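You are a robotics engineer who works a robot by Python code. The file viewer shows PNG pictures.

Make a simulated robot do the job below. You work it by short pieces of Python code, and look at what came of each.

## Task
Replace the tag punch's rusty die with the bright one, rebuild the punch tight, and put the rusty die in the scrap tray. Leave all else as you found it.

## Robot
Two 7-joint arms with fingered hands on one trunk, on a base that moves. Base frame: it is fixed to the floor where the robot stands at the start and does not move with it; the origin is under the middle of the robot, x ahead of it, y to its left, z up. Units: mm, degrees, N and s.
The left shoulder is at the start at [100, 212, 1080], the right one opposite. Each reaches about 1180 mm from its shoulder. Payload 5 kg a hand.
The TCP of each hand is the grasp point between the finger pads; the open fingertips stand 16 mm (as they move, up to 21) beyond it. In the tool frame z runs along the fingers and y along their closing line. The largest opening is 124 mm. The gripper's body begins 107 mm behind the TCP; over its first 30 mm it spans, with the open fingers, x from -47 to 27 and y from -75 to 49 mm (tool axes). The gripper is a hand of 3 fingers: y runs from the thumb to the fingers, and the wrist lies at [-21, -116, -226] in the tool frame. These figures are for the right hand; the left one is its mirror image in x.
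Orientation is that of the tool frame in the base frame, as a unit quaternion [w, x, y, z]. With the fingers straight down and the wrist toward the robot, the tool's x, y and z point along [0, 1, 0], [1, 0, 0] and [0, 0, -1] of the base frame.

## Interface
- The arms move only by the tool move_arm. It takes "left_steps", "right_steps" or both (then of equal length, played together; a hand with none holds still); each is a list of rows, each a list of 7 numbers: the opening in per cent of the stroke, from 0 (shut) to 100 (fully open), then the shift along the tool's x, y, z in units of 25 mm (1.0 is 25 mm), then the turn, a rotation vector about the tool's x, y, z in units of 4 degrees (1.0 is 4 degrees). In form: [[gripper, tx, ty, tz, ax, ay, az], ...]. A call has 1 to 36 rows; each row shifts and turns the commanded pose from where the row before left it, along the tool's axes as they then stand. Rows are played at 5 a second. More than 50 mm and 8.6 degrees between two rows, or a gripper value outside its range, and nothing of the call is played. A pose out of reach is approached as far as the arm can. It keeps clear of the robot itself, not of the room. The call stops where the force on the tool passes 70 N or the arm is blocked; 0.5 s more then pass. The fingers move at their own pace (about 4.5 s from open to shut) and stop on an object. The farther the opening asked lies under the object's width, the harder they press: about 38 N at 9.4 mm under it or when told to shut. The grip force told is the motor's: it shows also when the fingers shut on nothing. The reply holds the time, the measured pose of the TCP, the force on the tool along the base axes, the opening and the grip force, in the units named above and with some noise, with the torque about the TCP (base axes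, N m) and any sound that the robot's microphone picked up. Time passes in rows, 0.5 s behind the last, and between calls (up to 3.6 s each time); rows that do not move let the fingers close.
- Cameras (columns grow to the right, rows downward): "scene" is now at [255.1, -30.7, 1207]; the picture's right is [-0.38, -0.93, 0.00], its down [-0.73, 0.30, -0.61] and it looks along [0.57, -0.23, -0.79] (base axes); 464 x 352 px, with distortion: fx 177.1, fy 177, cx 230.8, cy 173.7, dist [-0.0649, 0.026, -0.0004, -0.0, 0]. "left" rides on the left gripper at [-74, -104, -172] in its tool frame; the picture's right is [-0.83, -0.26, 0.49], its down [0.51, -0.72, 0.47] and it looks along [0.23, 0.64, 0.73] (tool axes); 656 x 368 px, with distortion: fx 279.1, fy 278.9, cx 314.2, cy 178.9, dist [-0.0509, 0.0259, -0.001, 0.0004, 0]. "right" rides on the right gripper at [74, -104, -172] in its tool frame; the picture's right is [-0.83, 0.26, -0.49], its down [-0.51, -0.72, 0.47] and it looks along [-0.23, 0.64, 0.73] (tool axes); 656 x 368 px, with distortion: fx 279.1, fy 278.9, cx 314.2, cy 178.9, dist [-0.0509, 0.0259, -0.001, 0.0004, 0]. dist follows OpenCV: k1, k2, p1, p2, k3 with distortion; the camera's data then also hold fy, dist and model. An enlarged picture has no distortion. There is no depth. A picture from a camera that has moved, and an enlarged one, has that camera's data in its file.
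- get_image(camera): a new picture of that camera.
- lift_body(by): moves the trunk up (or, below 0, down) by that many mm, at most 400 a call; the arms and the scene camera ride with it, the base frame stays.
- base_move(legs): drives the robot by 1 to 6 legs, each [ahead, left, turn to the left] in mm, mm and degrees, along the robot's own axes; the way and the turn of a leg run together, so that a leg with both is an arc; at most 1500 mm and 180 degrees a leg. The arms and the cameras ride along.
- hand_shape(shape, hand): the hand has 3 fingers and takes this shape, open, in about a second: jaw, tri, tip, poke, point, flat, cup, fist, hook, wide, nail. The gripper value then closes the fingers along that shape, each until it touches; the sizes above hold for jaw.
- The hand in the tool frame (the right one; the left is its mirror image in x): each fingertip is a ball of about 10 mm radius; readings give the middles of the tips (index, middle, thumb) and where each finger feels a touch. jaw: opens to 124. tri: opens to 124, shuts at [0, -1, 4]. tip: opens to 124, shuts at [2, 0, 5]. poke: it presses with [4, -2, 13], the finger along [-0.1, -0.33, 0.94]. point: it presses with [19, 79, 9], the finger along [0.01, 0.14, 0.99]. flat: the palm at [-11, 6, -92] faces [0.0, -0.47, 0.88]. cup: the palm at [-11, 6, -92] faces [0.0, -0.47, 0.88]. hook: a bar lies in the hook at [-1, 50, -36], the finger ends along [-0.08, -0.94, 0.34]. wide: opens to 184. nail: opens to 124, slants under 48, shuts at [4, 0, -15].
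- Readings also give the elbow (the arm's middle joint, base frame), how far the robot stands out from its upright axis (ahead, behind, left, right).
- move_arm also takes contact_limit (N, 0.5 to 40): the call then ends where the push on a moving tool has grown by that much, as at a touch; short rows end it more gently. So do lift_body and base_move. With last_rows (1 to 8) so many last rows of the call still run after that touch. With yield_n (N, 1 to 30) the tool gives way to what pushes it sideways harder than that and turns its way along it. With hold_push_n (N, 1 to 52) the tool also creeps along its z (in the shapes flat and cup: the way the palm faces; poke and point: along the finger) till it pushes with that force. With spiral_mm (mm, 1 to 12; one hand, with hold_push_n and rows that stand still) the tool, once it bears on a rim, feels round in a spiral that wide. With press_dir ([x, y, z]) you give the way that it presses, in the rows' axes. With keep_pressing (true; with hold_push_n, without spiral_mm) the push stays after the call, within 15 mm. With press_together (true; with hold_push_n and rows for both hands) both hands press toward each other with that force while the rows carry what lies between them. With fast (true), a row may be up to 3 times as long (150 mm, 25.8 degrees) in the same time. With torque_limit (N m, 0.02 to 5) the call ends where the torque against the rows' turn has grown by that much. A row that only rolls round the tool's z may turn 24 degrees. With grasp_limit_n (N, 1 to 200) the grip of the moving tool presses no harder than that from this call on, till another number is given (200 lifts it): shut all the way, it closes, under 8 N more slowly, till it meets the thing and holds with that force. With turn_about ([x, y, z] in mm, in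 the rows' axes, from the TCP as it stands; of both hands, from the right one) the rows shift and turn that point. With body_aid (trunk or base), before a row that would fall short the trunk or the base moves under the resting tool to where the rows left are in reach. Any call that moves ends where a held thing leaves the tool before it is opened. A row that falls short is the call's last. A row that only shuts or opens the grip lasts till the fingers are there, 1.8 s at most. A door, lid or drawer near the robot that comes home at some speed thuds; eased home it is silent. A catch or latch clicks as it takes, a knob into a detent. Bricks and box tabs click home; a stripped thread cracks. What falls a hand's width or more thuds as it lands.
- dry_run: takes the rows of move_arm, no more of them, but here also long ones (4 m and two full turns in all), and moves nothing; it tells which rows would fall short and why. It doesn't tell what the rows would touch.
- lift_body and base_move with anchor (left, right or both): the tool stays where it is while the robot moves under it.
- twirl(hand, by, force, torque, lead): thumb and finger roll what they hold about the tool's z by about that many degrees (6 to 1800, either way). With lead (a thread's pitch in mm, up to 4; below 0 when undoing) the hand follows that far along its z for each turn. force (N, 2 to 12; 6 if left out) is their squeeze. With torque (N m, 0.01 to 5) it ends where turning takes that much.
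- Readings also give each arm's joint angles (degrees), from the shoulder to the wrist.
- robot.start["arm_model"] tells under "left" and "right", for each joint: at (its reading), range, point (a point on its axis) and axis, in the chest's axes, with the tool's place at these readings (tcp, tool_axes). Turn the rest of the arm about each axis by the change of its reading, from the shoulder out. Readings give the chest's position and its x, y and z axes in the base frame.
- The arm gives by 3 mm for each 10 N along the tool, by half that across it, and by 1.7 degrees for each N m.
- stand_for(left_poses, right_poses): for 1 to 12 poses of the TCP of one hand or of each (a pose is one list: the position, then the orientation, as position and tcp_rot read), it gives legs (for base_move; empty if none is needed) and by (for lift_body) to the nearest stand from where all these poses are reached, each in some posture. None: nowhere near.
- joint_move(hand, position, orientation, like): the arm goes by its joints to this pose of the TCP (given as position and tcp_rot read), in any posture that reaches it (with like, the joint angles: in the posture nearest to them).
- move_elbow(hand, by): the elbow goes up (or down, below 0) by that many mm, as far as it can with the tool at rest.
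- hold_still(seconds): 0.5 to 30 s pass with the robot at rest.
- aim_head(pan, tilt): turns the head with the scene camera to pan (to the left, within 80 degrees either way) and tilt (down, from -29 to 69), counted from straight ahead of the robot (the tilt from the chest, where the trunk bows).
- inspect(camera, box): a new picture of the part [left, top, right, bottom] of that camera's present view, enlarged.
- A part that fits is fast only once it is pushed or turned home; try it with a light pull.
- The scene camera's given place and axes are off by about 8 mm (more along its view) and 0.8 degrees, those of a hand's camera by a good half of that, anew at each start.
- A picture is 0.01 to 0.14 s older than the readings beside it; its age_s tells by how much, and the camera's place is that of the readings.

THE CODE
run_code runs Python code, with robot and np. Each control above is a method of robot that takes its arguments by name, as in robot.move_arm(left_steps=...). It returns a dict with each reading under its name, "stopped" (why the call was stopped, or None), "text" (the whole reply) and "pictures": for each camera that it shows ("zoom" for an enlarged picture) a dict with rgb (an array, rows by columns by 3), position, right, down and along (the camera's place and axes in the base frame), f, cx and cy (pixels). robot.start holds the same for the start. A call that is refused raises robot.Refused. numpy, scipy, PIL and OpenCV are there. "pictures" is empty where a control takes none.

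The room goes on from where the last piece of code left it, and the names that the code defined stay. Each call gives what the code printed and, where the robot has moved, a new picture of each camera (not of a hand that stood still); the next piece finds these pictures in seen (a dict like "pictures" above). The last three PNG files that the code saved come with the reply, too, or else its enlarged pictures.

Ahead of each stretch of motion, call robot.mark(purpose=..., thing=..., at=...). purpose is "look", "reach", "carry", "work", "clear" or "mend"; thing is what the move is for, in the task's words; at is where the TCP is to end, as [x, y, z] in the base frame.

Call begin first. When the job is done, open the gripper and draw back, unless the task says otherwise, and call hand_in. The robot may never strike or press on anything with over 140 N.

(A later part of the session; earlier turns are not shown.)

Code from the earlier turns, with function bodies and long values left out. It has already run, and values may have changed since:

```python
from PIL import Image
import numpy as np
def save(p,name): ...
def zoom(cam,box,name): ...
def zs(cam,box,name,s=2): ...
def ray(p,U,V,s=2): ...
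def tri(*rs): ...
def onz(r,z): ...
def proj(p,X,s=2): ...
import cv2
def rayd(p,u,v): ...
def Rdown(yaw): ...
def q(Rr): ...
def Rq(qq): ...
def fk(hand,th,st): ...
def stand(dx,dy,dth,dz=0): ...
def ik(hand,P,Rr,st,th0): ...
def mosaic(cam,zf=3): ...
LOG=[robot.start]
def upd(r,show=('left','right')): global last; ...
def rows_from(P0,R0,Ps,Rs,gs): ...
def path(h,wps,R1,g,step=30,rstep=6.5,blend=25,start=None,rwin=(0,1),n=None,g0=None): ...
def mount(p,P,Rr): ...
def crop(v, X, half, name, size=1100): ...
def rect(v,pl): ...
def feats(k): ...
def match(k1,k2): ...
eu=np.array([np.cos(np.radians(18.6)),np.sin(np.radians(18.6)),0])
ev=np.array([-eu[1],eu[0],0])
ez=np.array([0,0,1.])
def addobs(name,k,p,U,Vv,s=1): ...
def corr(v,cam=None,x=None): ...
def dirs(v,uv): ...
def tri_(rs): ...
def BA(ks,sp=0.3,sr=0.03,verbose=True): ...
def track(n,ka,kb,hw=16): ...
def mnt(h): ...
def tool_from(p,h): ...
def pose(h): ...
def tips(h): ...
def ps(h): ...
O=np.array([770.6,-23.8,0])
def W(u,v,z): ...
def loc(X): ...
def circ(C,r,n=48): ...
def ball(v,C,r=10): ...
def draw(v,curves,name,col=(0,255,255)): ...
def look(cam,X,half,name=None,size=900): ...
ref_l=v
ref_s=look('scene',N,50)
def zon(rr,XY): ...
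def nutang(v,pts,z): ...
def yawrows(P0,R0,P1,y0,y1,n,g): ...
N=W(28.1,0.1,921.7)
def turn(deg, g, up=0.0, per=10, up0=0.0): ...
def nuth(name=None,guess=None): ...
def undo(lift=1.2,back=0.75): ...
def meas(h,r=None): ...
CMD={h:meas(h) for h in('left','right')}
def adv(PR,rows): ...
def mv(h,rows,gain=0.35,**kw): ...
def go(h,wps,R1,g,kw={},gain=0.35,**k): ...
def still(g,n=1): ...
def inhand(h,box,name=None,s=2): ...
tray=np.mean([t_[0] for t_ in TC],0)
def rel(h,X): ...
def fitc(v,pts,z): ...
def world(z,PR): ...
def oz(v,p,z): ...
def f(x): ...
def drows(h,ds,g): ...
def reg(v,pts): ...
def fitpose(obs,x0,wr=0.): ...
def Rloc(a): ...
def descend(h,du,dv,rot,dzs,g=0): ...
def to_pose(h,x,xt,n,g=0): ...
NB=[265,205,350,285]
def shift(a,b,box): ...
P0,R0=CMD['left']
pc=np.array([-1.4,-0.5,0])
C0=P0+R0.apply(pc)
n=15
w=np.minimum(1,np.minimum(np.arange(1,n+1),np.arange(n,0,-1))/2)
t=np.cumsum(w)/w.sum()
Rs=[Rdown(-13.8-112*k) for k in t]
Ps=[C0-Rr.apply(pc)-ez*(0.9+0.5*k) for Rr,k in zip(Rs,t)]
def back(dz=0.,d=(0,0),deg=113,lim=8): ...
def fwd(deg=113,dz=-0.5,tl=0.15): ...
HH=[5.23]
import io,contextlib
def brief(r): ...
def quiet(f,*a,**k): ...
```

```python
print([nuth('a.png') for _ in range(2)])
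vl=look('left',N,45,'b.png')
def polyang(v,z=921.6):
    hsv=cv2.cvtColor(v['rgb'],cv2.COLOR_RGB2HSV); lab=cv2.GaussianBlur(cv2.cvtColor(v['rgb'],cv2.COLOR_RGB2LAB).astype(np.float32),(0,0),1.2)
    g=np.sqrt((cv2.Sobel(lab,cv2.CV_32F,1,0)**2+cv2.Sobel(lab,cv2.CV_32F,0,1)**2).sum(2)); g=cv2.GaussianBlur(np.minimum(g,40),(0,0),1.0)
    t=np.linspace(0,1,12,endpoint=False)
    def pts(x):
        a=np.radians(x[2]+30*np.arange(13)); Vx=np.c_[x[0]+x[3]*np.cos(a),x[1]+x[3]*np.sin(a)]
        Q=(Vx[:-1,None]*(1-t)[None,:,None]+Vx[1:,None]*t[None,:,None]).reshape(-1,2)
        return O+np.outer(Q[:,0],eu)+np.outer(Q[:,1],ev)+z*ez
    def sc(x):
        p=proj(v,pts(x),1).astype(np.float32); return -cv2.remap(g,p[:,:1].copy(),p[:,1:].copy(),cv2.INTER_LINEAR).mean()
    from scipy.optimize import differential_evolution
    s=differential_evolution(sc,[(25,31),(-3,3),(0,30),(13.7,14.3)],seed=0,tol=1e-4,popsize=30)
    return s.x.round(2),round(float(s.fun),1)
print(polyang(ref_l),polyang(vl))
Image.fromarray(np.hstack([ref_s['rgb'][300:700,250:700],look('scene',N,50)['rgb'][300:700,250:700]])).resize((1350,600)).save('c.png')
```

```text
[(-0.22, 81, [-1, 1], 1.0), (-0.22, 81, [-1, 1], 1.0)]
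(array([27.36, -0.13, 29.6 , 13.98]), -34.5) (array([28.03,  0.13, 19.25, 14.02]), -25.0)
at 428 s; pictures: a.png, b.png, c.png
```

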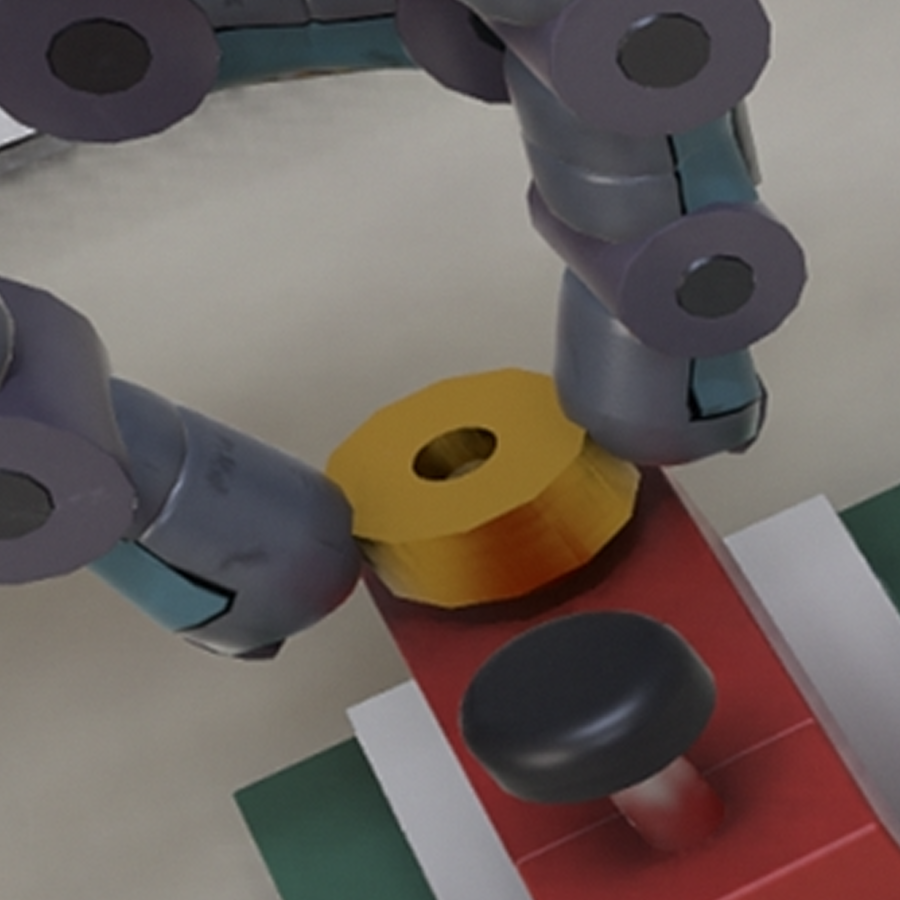

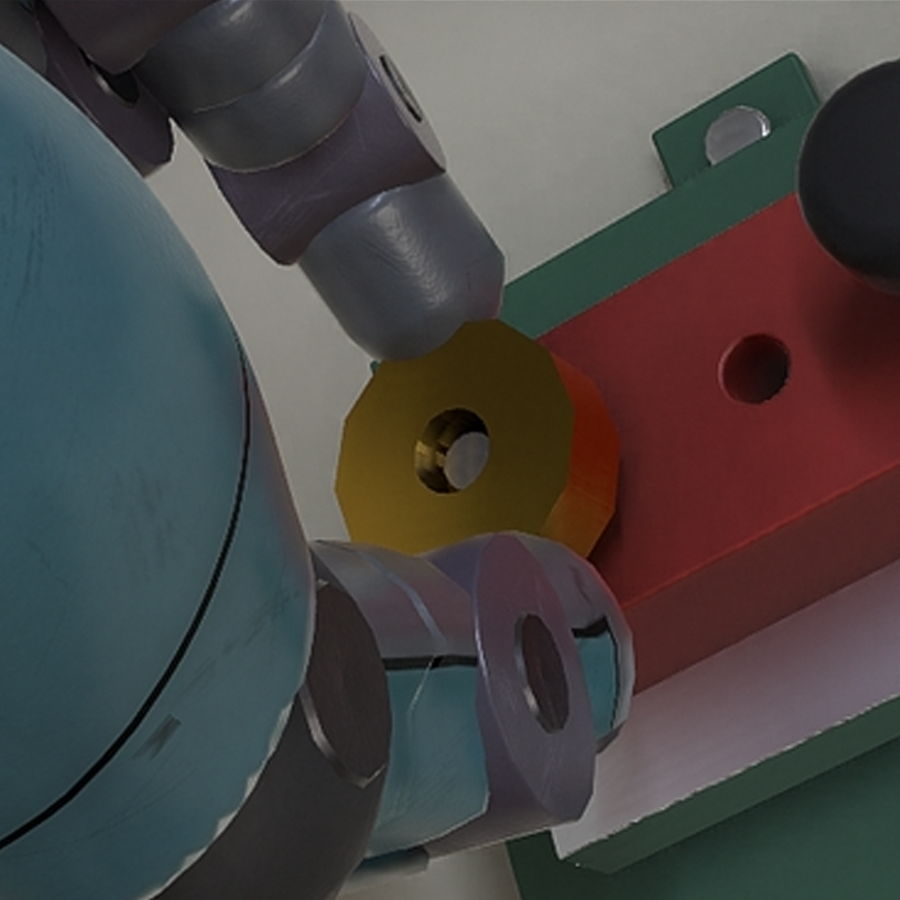

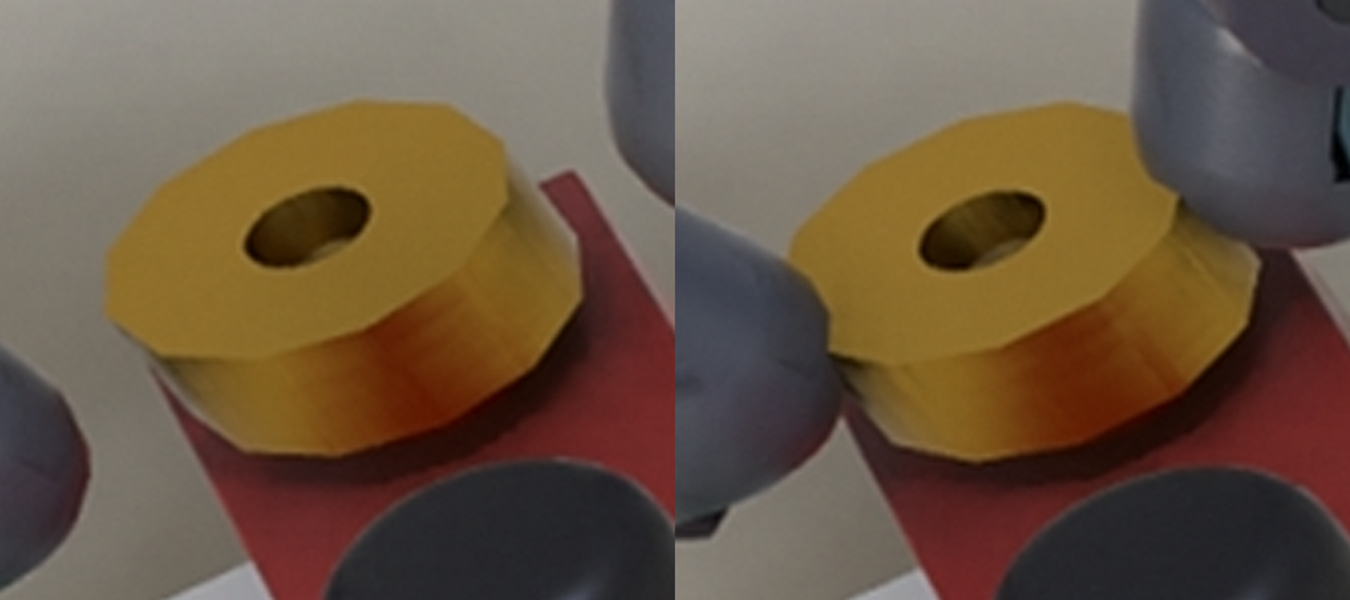

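```python
r=mv('left',still(28)+path('left',[W(28.2,0.2,922.5)],Rdown(-62),28,start=(W(28.5,-0.3,926),CMD['left'][1]),n=3)+still(0,2),gain=0.6,grasp_limit_n=22)
vl=look('left',N,45); print(polyang(vl))
r=mv('left',[[0,0,0,0,0,0,2.5/4]]*15,torque_limit=0.35)
print([l for l in r['text'].split('\n') if 'sound' in l or 'hear' in l])
vl=look('left',N,45,'b.png'); print(polyang(vl),nuth('a.png'))
```

```text
stopped: None t 431.4
  left [797.4, -13.9, 921.9] yaw -62.2 z [-0.004 -0.001 -1.   ] F [0.8, 2.2, 0.3] T [-0.05, 0.01, 0.11] op 21.4 gf 22.4 tips [[-3.0, 19.6, 4.7], [13.1, -5.6, -65.8], [-0.8, -20.0, 2.5]]
  * left_mean force [-0.14, 1.54, -0.13]
  * left_touch [[-3.0, 13.2, 5.2], None, [0.0, -11.8, 3.2]]
  * right_mean force [0.1, 0.12, 0.18]
  * left joints allow a turn about the tool's z of [180.0, -170.0]
  meas uvz [ 28.2   1.1 922.8] yaw -62.21 z [-0.0047 -0.0019 -1.    ] | cmd [ 28.2   0.7 923.1]
(array([27.63,  0.22, 20.45, 14.02]), -26.1)
stopped: stopped in row 15 (left hand): the torque grew by the amount asked; the commanded pose is now the measured one t 436.7
  left [796.2, -14.9, 923.2] yaw -97.7 z [ 0.001 -0.012 -1.   ] F [-4.7, 3.7, -0.1] T [-0.11, -0.06, 0.43] op 20.7 gf 22.2 tips [[-3.0, 19.6, 4.7], [12.9, -3.4, -71.0], [-3.8, -20.1, 2.8]]
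  * left_touch [[-4.4, 18.0, 10.7], None, [0.1, -13.0, 2.3]]
  * left joints allow a turn about the tool's z of [140.0, -190.0]
  * stopped in row 15 (left hand) the torque grew by the amount asked; the commanded pose is now the measured one
  meas uvz [ 27.1   0.6 923.2] yaw -97.64 z [ 0.003  -0.0118 -0.9999] | cmd [ 27.1   0.6 923.2]
[]
(array([27.94, -0.27,  8.92, 13.92]), -24.3) (-0.2, 83, [1, 1], 0.99)
at 437 s; pictures: scene, left, b.png, a.png
```

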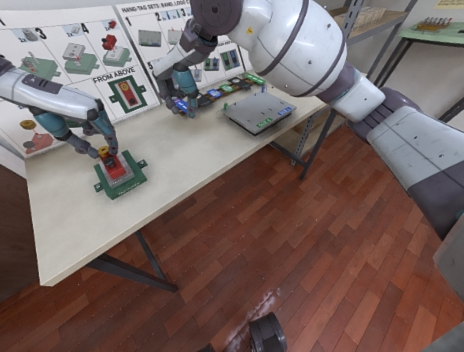

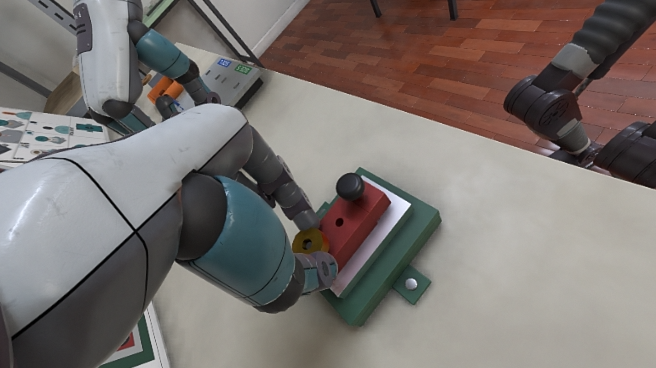

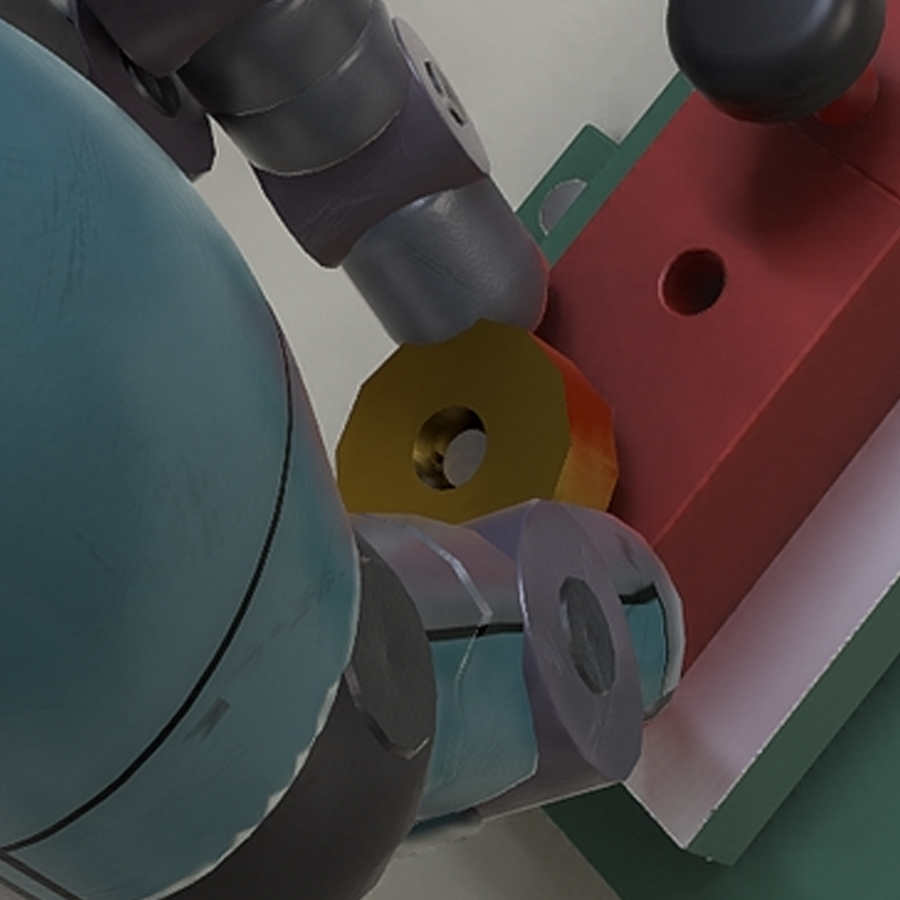

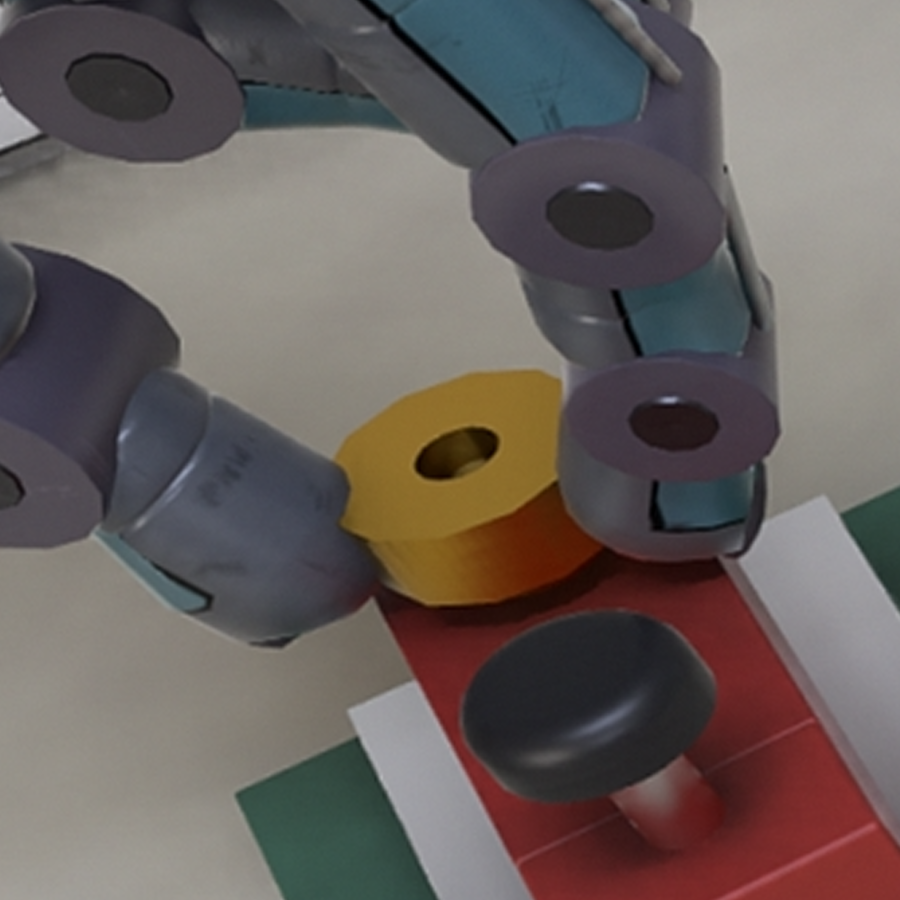

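```python
rows=still(28)+path('left',[W(28.0,0.4,922.4)],Rdown(-53),28,start=CMD['left'],n=8)+still(0,2)
r=mv('left',rows,gain=0.6,grasp_limit_n=36)
vl=look('left',N,45); print(polyang(vl))
T0=r['left_ft_torque'][2]
r=mv('left',[[0,0,0,0,0,0,2.5/4]]*14+still(0,2),torque_limit=float(np.clip(0.55-T0,0.25,0.55)))
print([l for l in r['text'].split('\n') if 'sound' in l or 'hear' in l])
vl=look('left',N,45,'b.png'); print(polyang(vl),nuth('a.png'))
```

```text
stopped: None t 442.0
  left [796.8, -14.5, 922.1] yaw -53.6 z [-0.001  0.002 -1.   ] F [0.7, -0.7, 0.6] T [-0.04, -0.04, -0.08] op 18.5 gf 36.0 tips [[-2.8, 18.6, 4.3], [12.1, -4.8, -66.1], [0.5, -20.9, 3.1]]
  * left_mean force [-0.05, 0.01, 0.17]
  * left_touch [[-1.1, 13.5, 4.7], None, [-0.4, -13.6, 3.3]]
  * right_mean force [-0.09, -0.34, 0.13]
  * left joints allow a turn about the tool's z of [190.0, -160.0]
  meas uvz [ 27.6   1.1 922.3] yaw -53.63 z [ 0.0001  0.0001 -1.    ] | cmd [ 27.8   0.8 922.3]
(array([27.36,  1.16,  8.54, 14.01]), -27.0)
stopped: None t 447.4
  left [796.6, -14.4, 922.4] yaw -87.8 z [-0.002  0.002 -1.   ] F [0.3, -3.1, 0.2] T [-0.08, -0.04, 0.45] op 17.5 gf 36.7 tips [[-1.7, 20.1, 5.0], [12.0, -1.5, -69.9], [-2.5, -20.2, 2.7]]
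  * left_mean force [0.43, -2.68, -0.21]
  * left_touch [[-3.2, 13.5, 4.9], None, [-0.5, -12.0, 3.1]]
  * right_mean force [0.24, 0.12, 0.2]
  * left joints allow a turn about the tool's z of [150.0, -190.0]
  meas uvz [ 28.3   0.6 922.2] yaw -87.86 z [-0.0017  0.0024 -1.    ] | cmd [ 27.9   0.8 922.3]
[]
(array([28.79,  0.44,  0.33, 14.08]), -24.4) (-0.1, 83, [0, 2], 0.99)
at 447 s; pictures: scene, left, b.png, a.png
```

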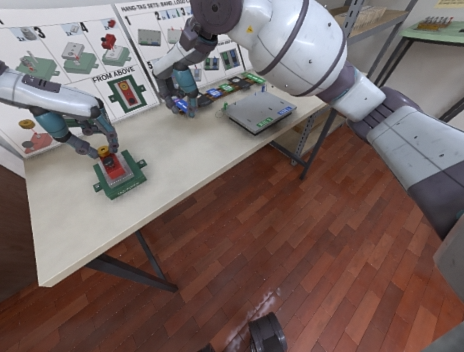

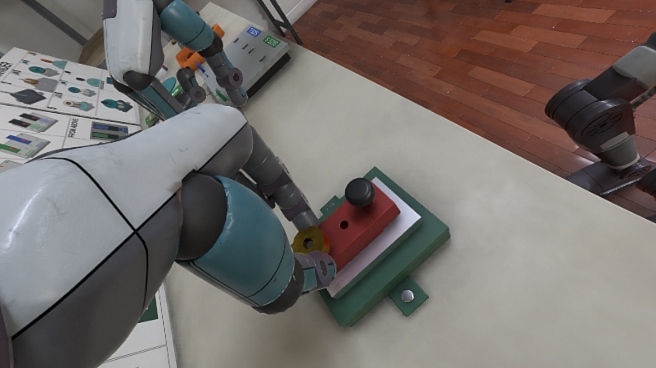

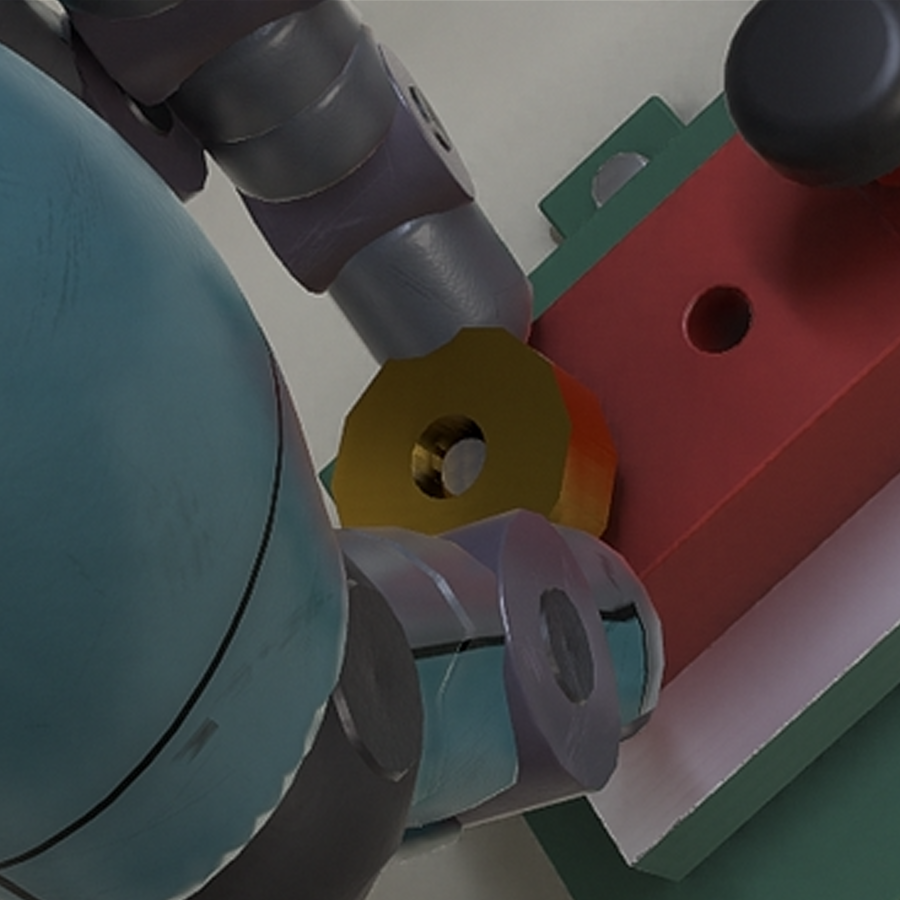

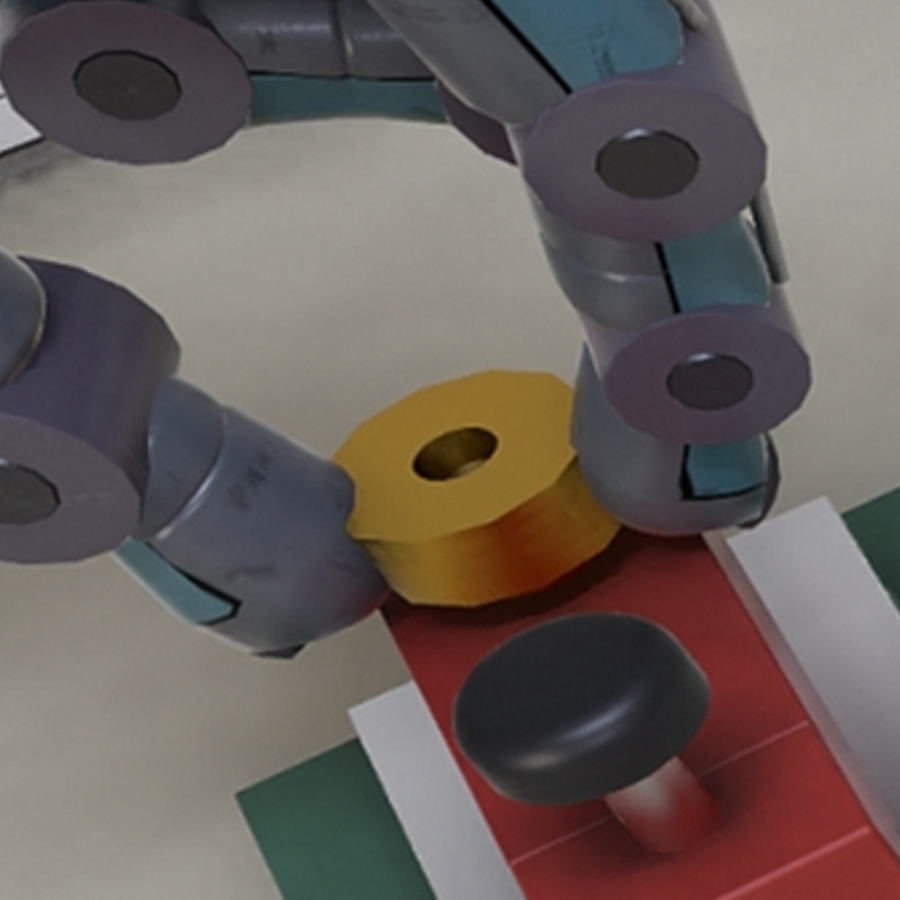

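```python
PLe=W(10,110,1020); PRe=np.array([825,-400,1020.])
robot.mark(purpose='clear',thing='tag punch',at=PLe.tolist())
r=mv('left',still(31),gain=0.3)
P0=CMD['left'][0]
rl=path('left',[[P0[0],P0[1],975],PLe],Rdown(-71),100,start=CMD['left'],n=14,blend=25,g0=33,rwin=(0.25,1))
rr_=path('right',[PRe],Rdown(5),100,start=CMD['right'],n=14)
print(robot.dry_run(left_steps=rl,right_steps=rr_)['text'])
r=upd(robot.move_arm(left_steps=rl,right_steps=rr_))
print(nuth())
v=look('scene',W(0,0,890),80,'a.png'); v=look('scene',[tray[0],tray[1],880],90,'b.png'); vl=look('left',W(0,0,890),80,'c.png')
```

```text
stopped: None t 449.1
  left [797.2, -14.0, 922.3] yaw -88.5 z [-0.002  0.004 -1.   ] F [-0.4, -0.8, -0.1] T [0.03, -0.01, 0.01] op 40.1 gf 0.0 tips [[-1.3, 29.2, 5.1], [12.6, -3.8, -57.4], [0.4, -31.3, 2.8]]
  * left_mean force [0.15, -0.8, -0.59]
  * right_mean force [0.11, 0.11, 0.19]
  * left joints allow a turn about the tool's z of [150.0, -190.0]
  meas uvz [ 27.8   1.1 921.9] yaw -88.60 z [-0.0017  0.0052 -1.    ] | cmd [ 27.9   0.9 922.2]
every row is in reach
left fingertips at the last pose, as now bent (base frame): [[755.0, 55.0, 1015.0], [756.0, 91.0, 1077.0], [736.0, 112.0, 1017.0]]
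right fingertips at the last pose, as now bent (base frame): [[849.0, -395.0, 1016.0], [822.0, -413.0, 1078.0], [798.0, -402.0, 1018.0]]
stopped: None t 452.5
  left [747.1, 82.7, 1019.3] yaw -71.2 z [-0.002 -0.002 -1.   ] F [-0.5, -0.2, -0.4] T [0.0, -0.02, 0.0] op 111.9 gf 0.1 tips [[0.2, 66.3, 4.1], [12.6, -3.8, -57.4], [0.2, -69.6, 2.8]]
  right [824.1, -400.0, 1021.4] yaw 5.1 z [-0.011 -0.003 -1.   ] F [-0.4, 0.2, 0.3] T [0.0, 0.03, 0.02] op 123.8 gf 0.1 tips [[1.0, 70.5, 3.0], [-12.7, -3.5, -56.4], [0.3, -71.3, 2.4]]
  * left joints allow a turn about the tool's z of [160.0, -170.0]
  * right joints allow a turn about the tool's z of [310.0, -30.0]
(0.1, 82, [-2, 3], 0.99)
at 455 s; pictures: scene, right, left, a.png, b.png, c.png
```

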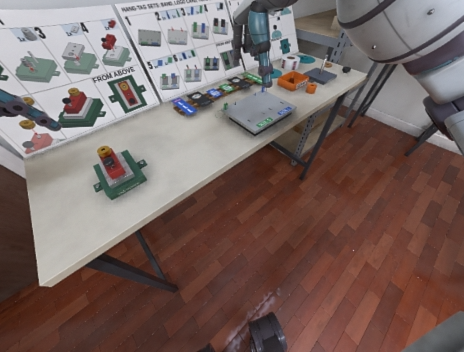

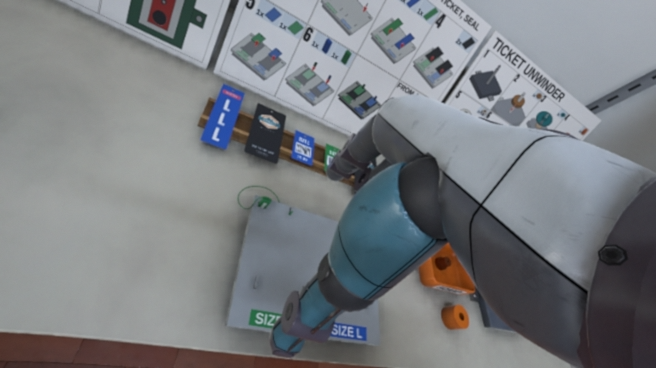

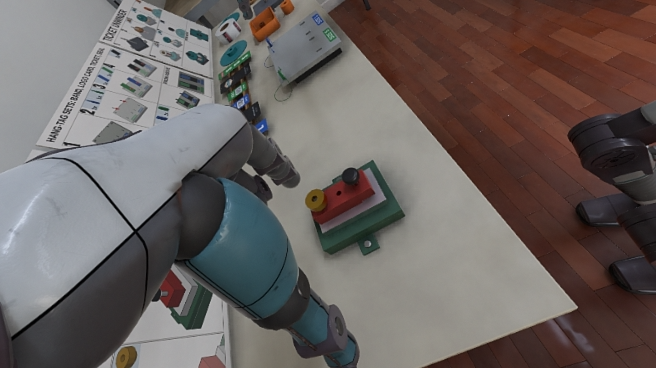

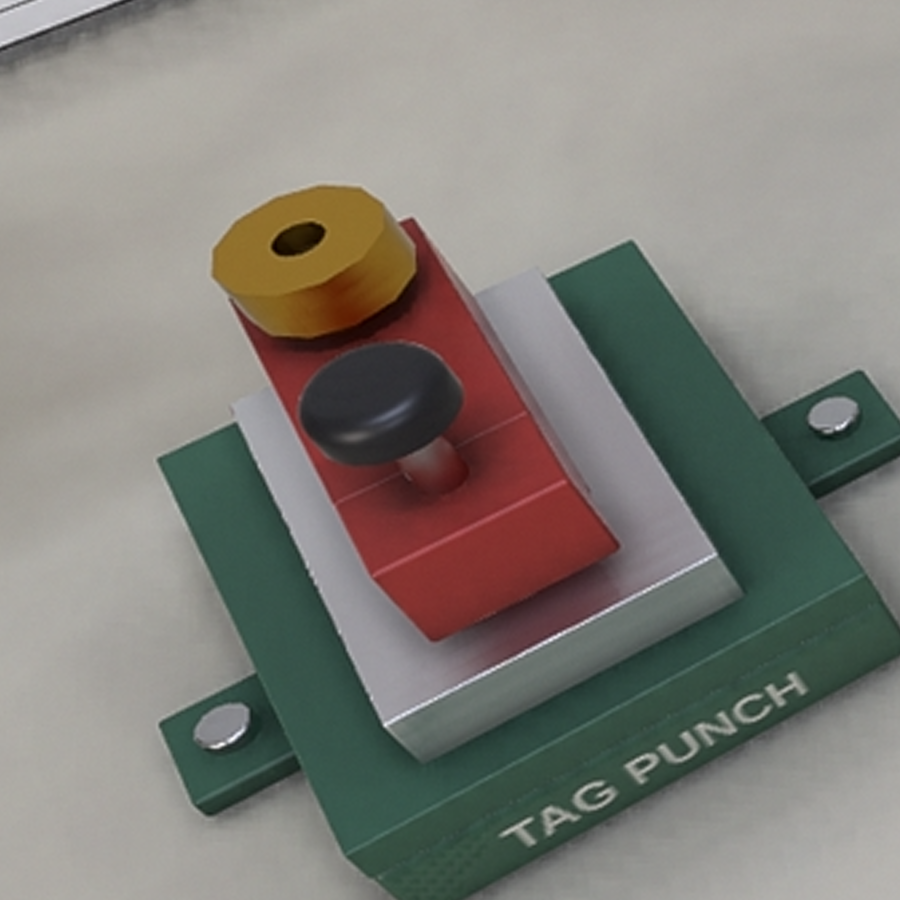

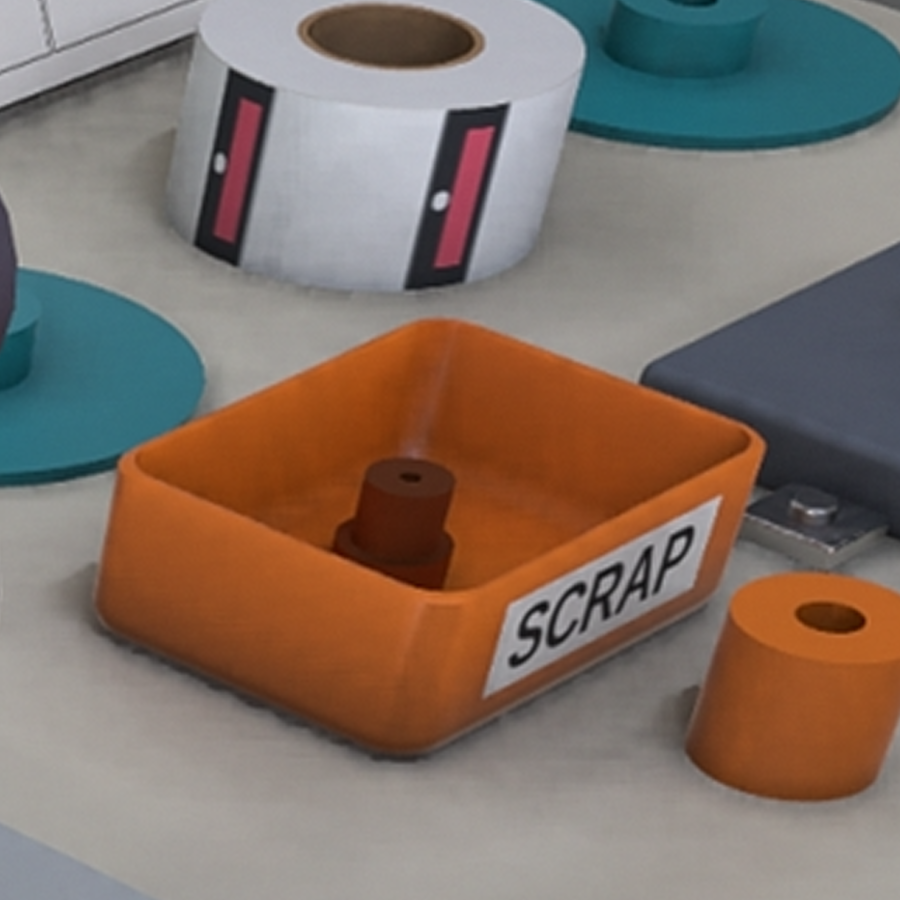

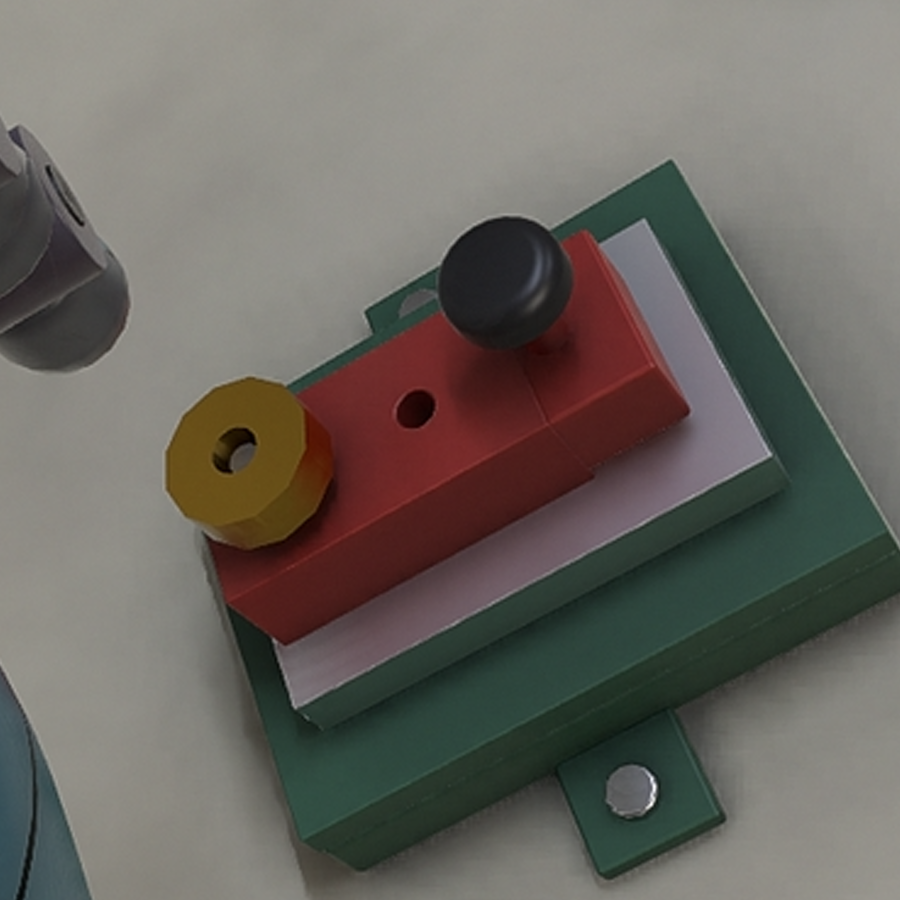

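```python
vl=look('left',N,25,'a.png'); print('now',polyang(vl),'start',polyang(ref_l))
vs=look('scene',N,50); print('scene now',polyang(vs),'start',polyang(ref_s))
Image.fromarray(np.hstack([ref_s['rgb'][300:900,200:900],vs['rgb'][300:900,200:900]])).save('b.png')
print([(e['clock'],l) for e in LOG for l in e['text'].split('\n') if any(w in l for w in('sound','heard','thud','crack','click'))])
```

```text
now (array([27.48,  0.05, 29.22, 14.04]), -35.5) start (array([27.36, -0.13, 29.6 , 13.98]), -34.5)
scene now (array([27.46, -0.04, 29.11, 14.01]), -34.6) start (array([27.68, -0.06, 29.58, 13.98]), -34.7)
[]
at 458 s; pictures: a.png, b.png
```

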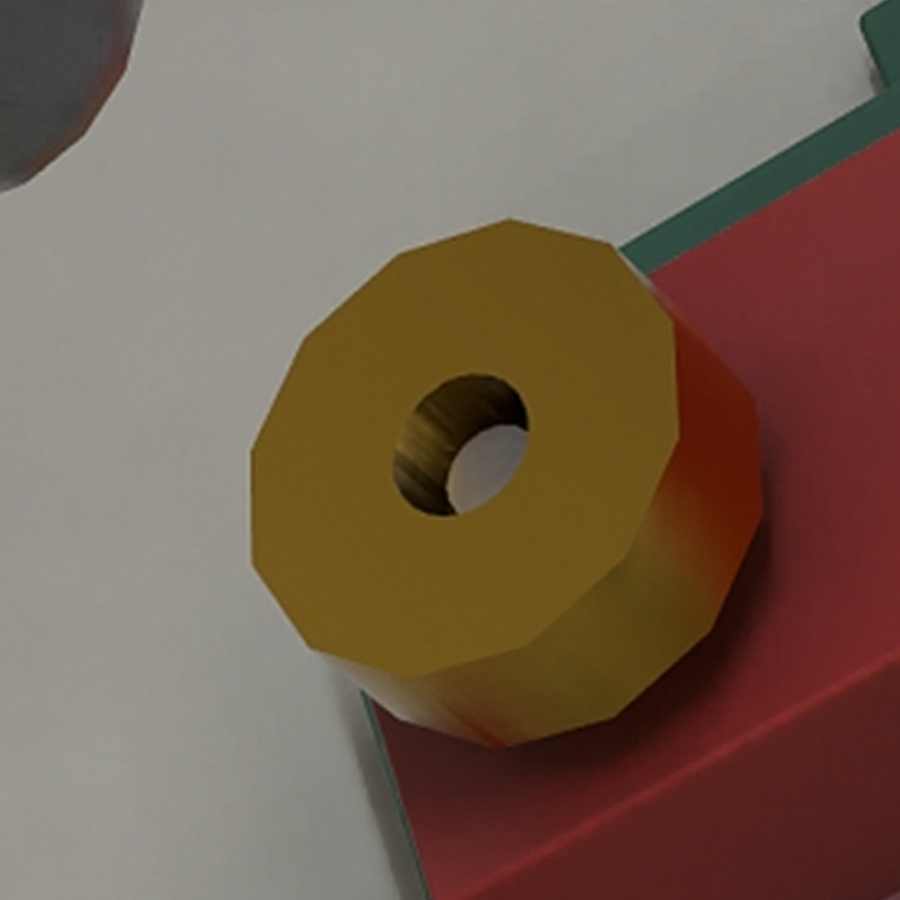

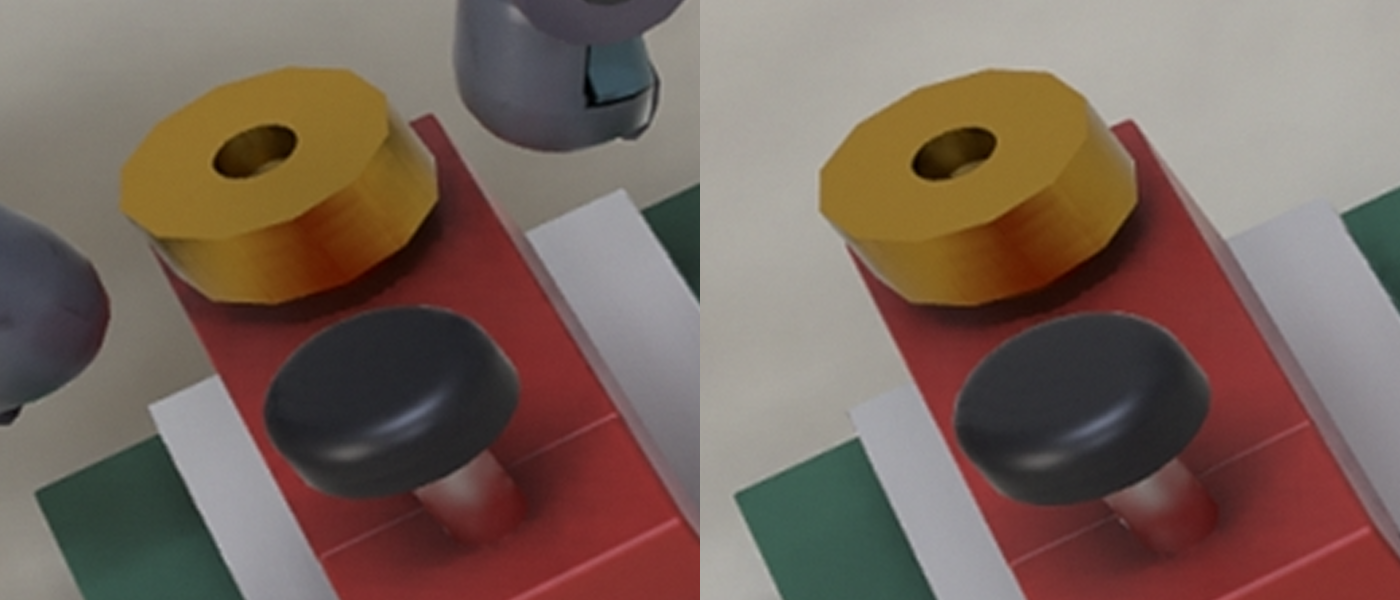

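Request:
hand_in()

```text
Handed in.
```

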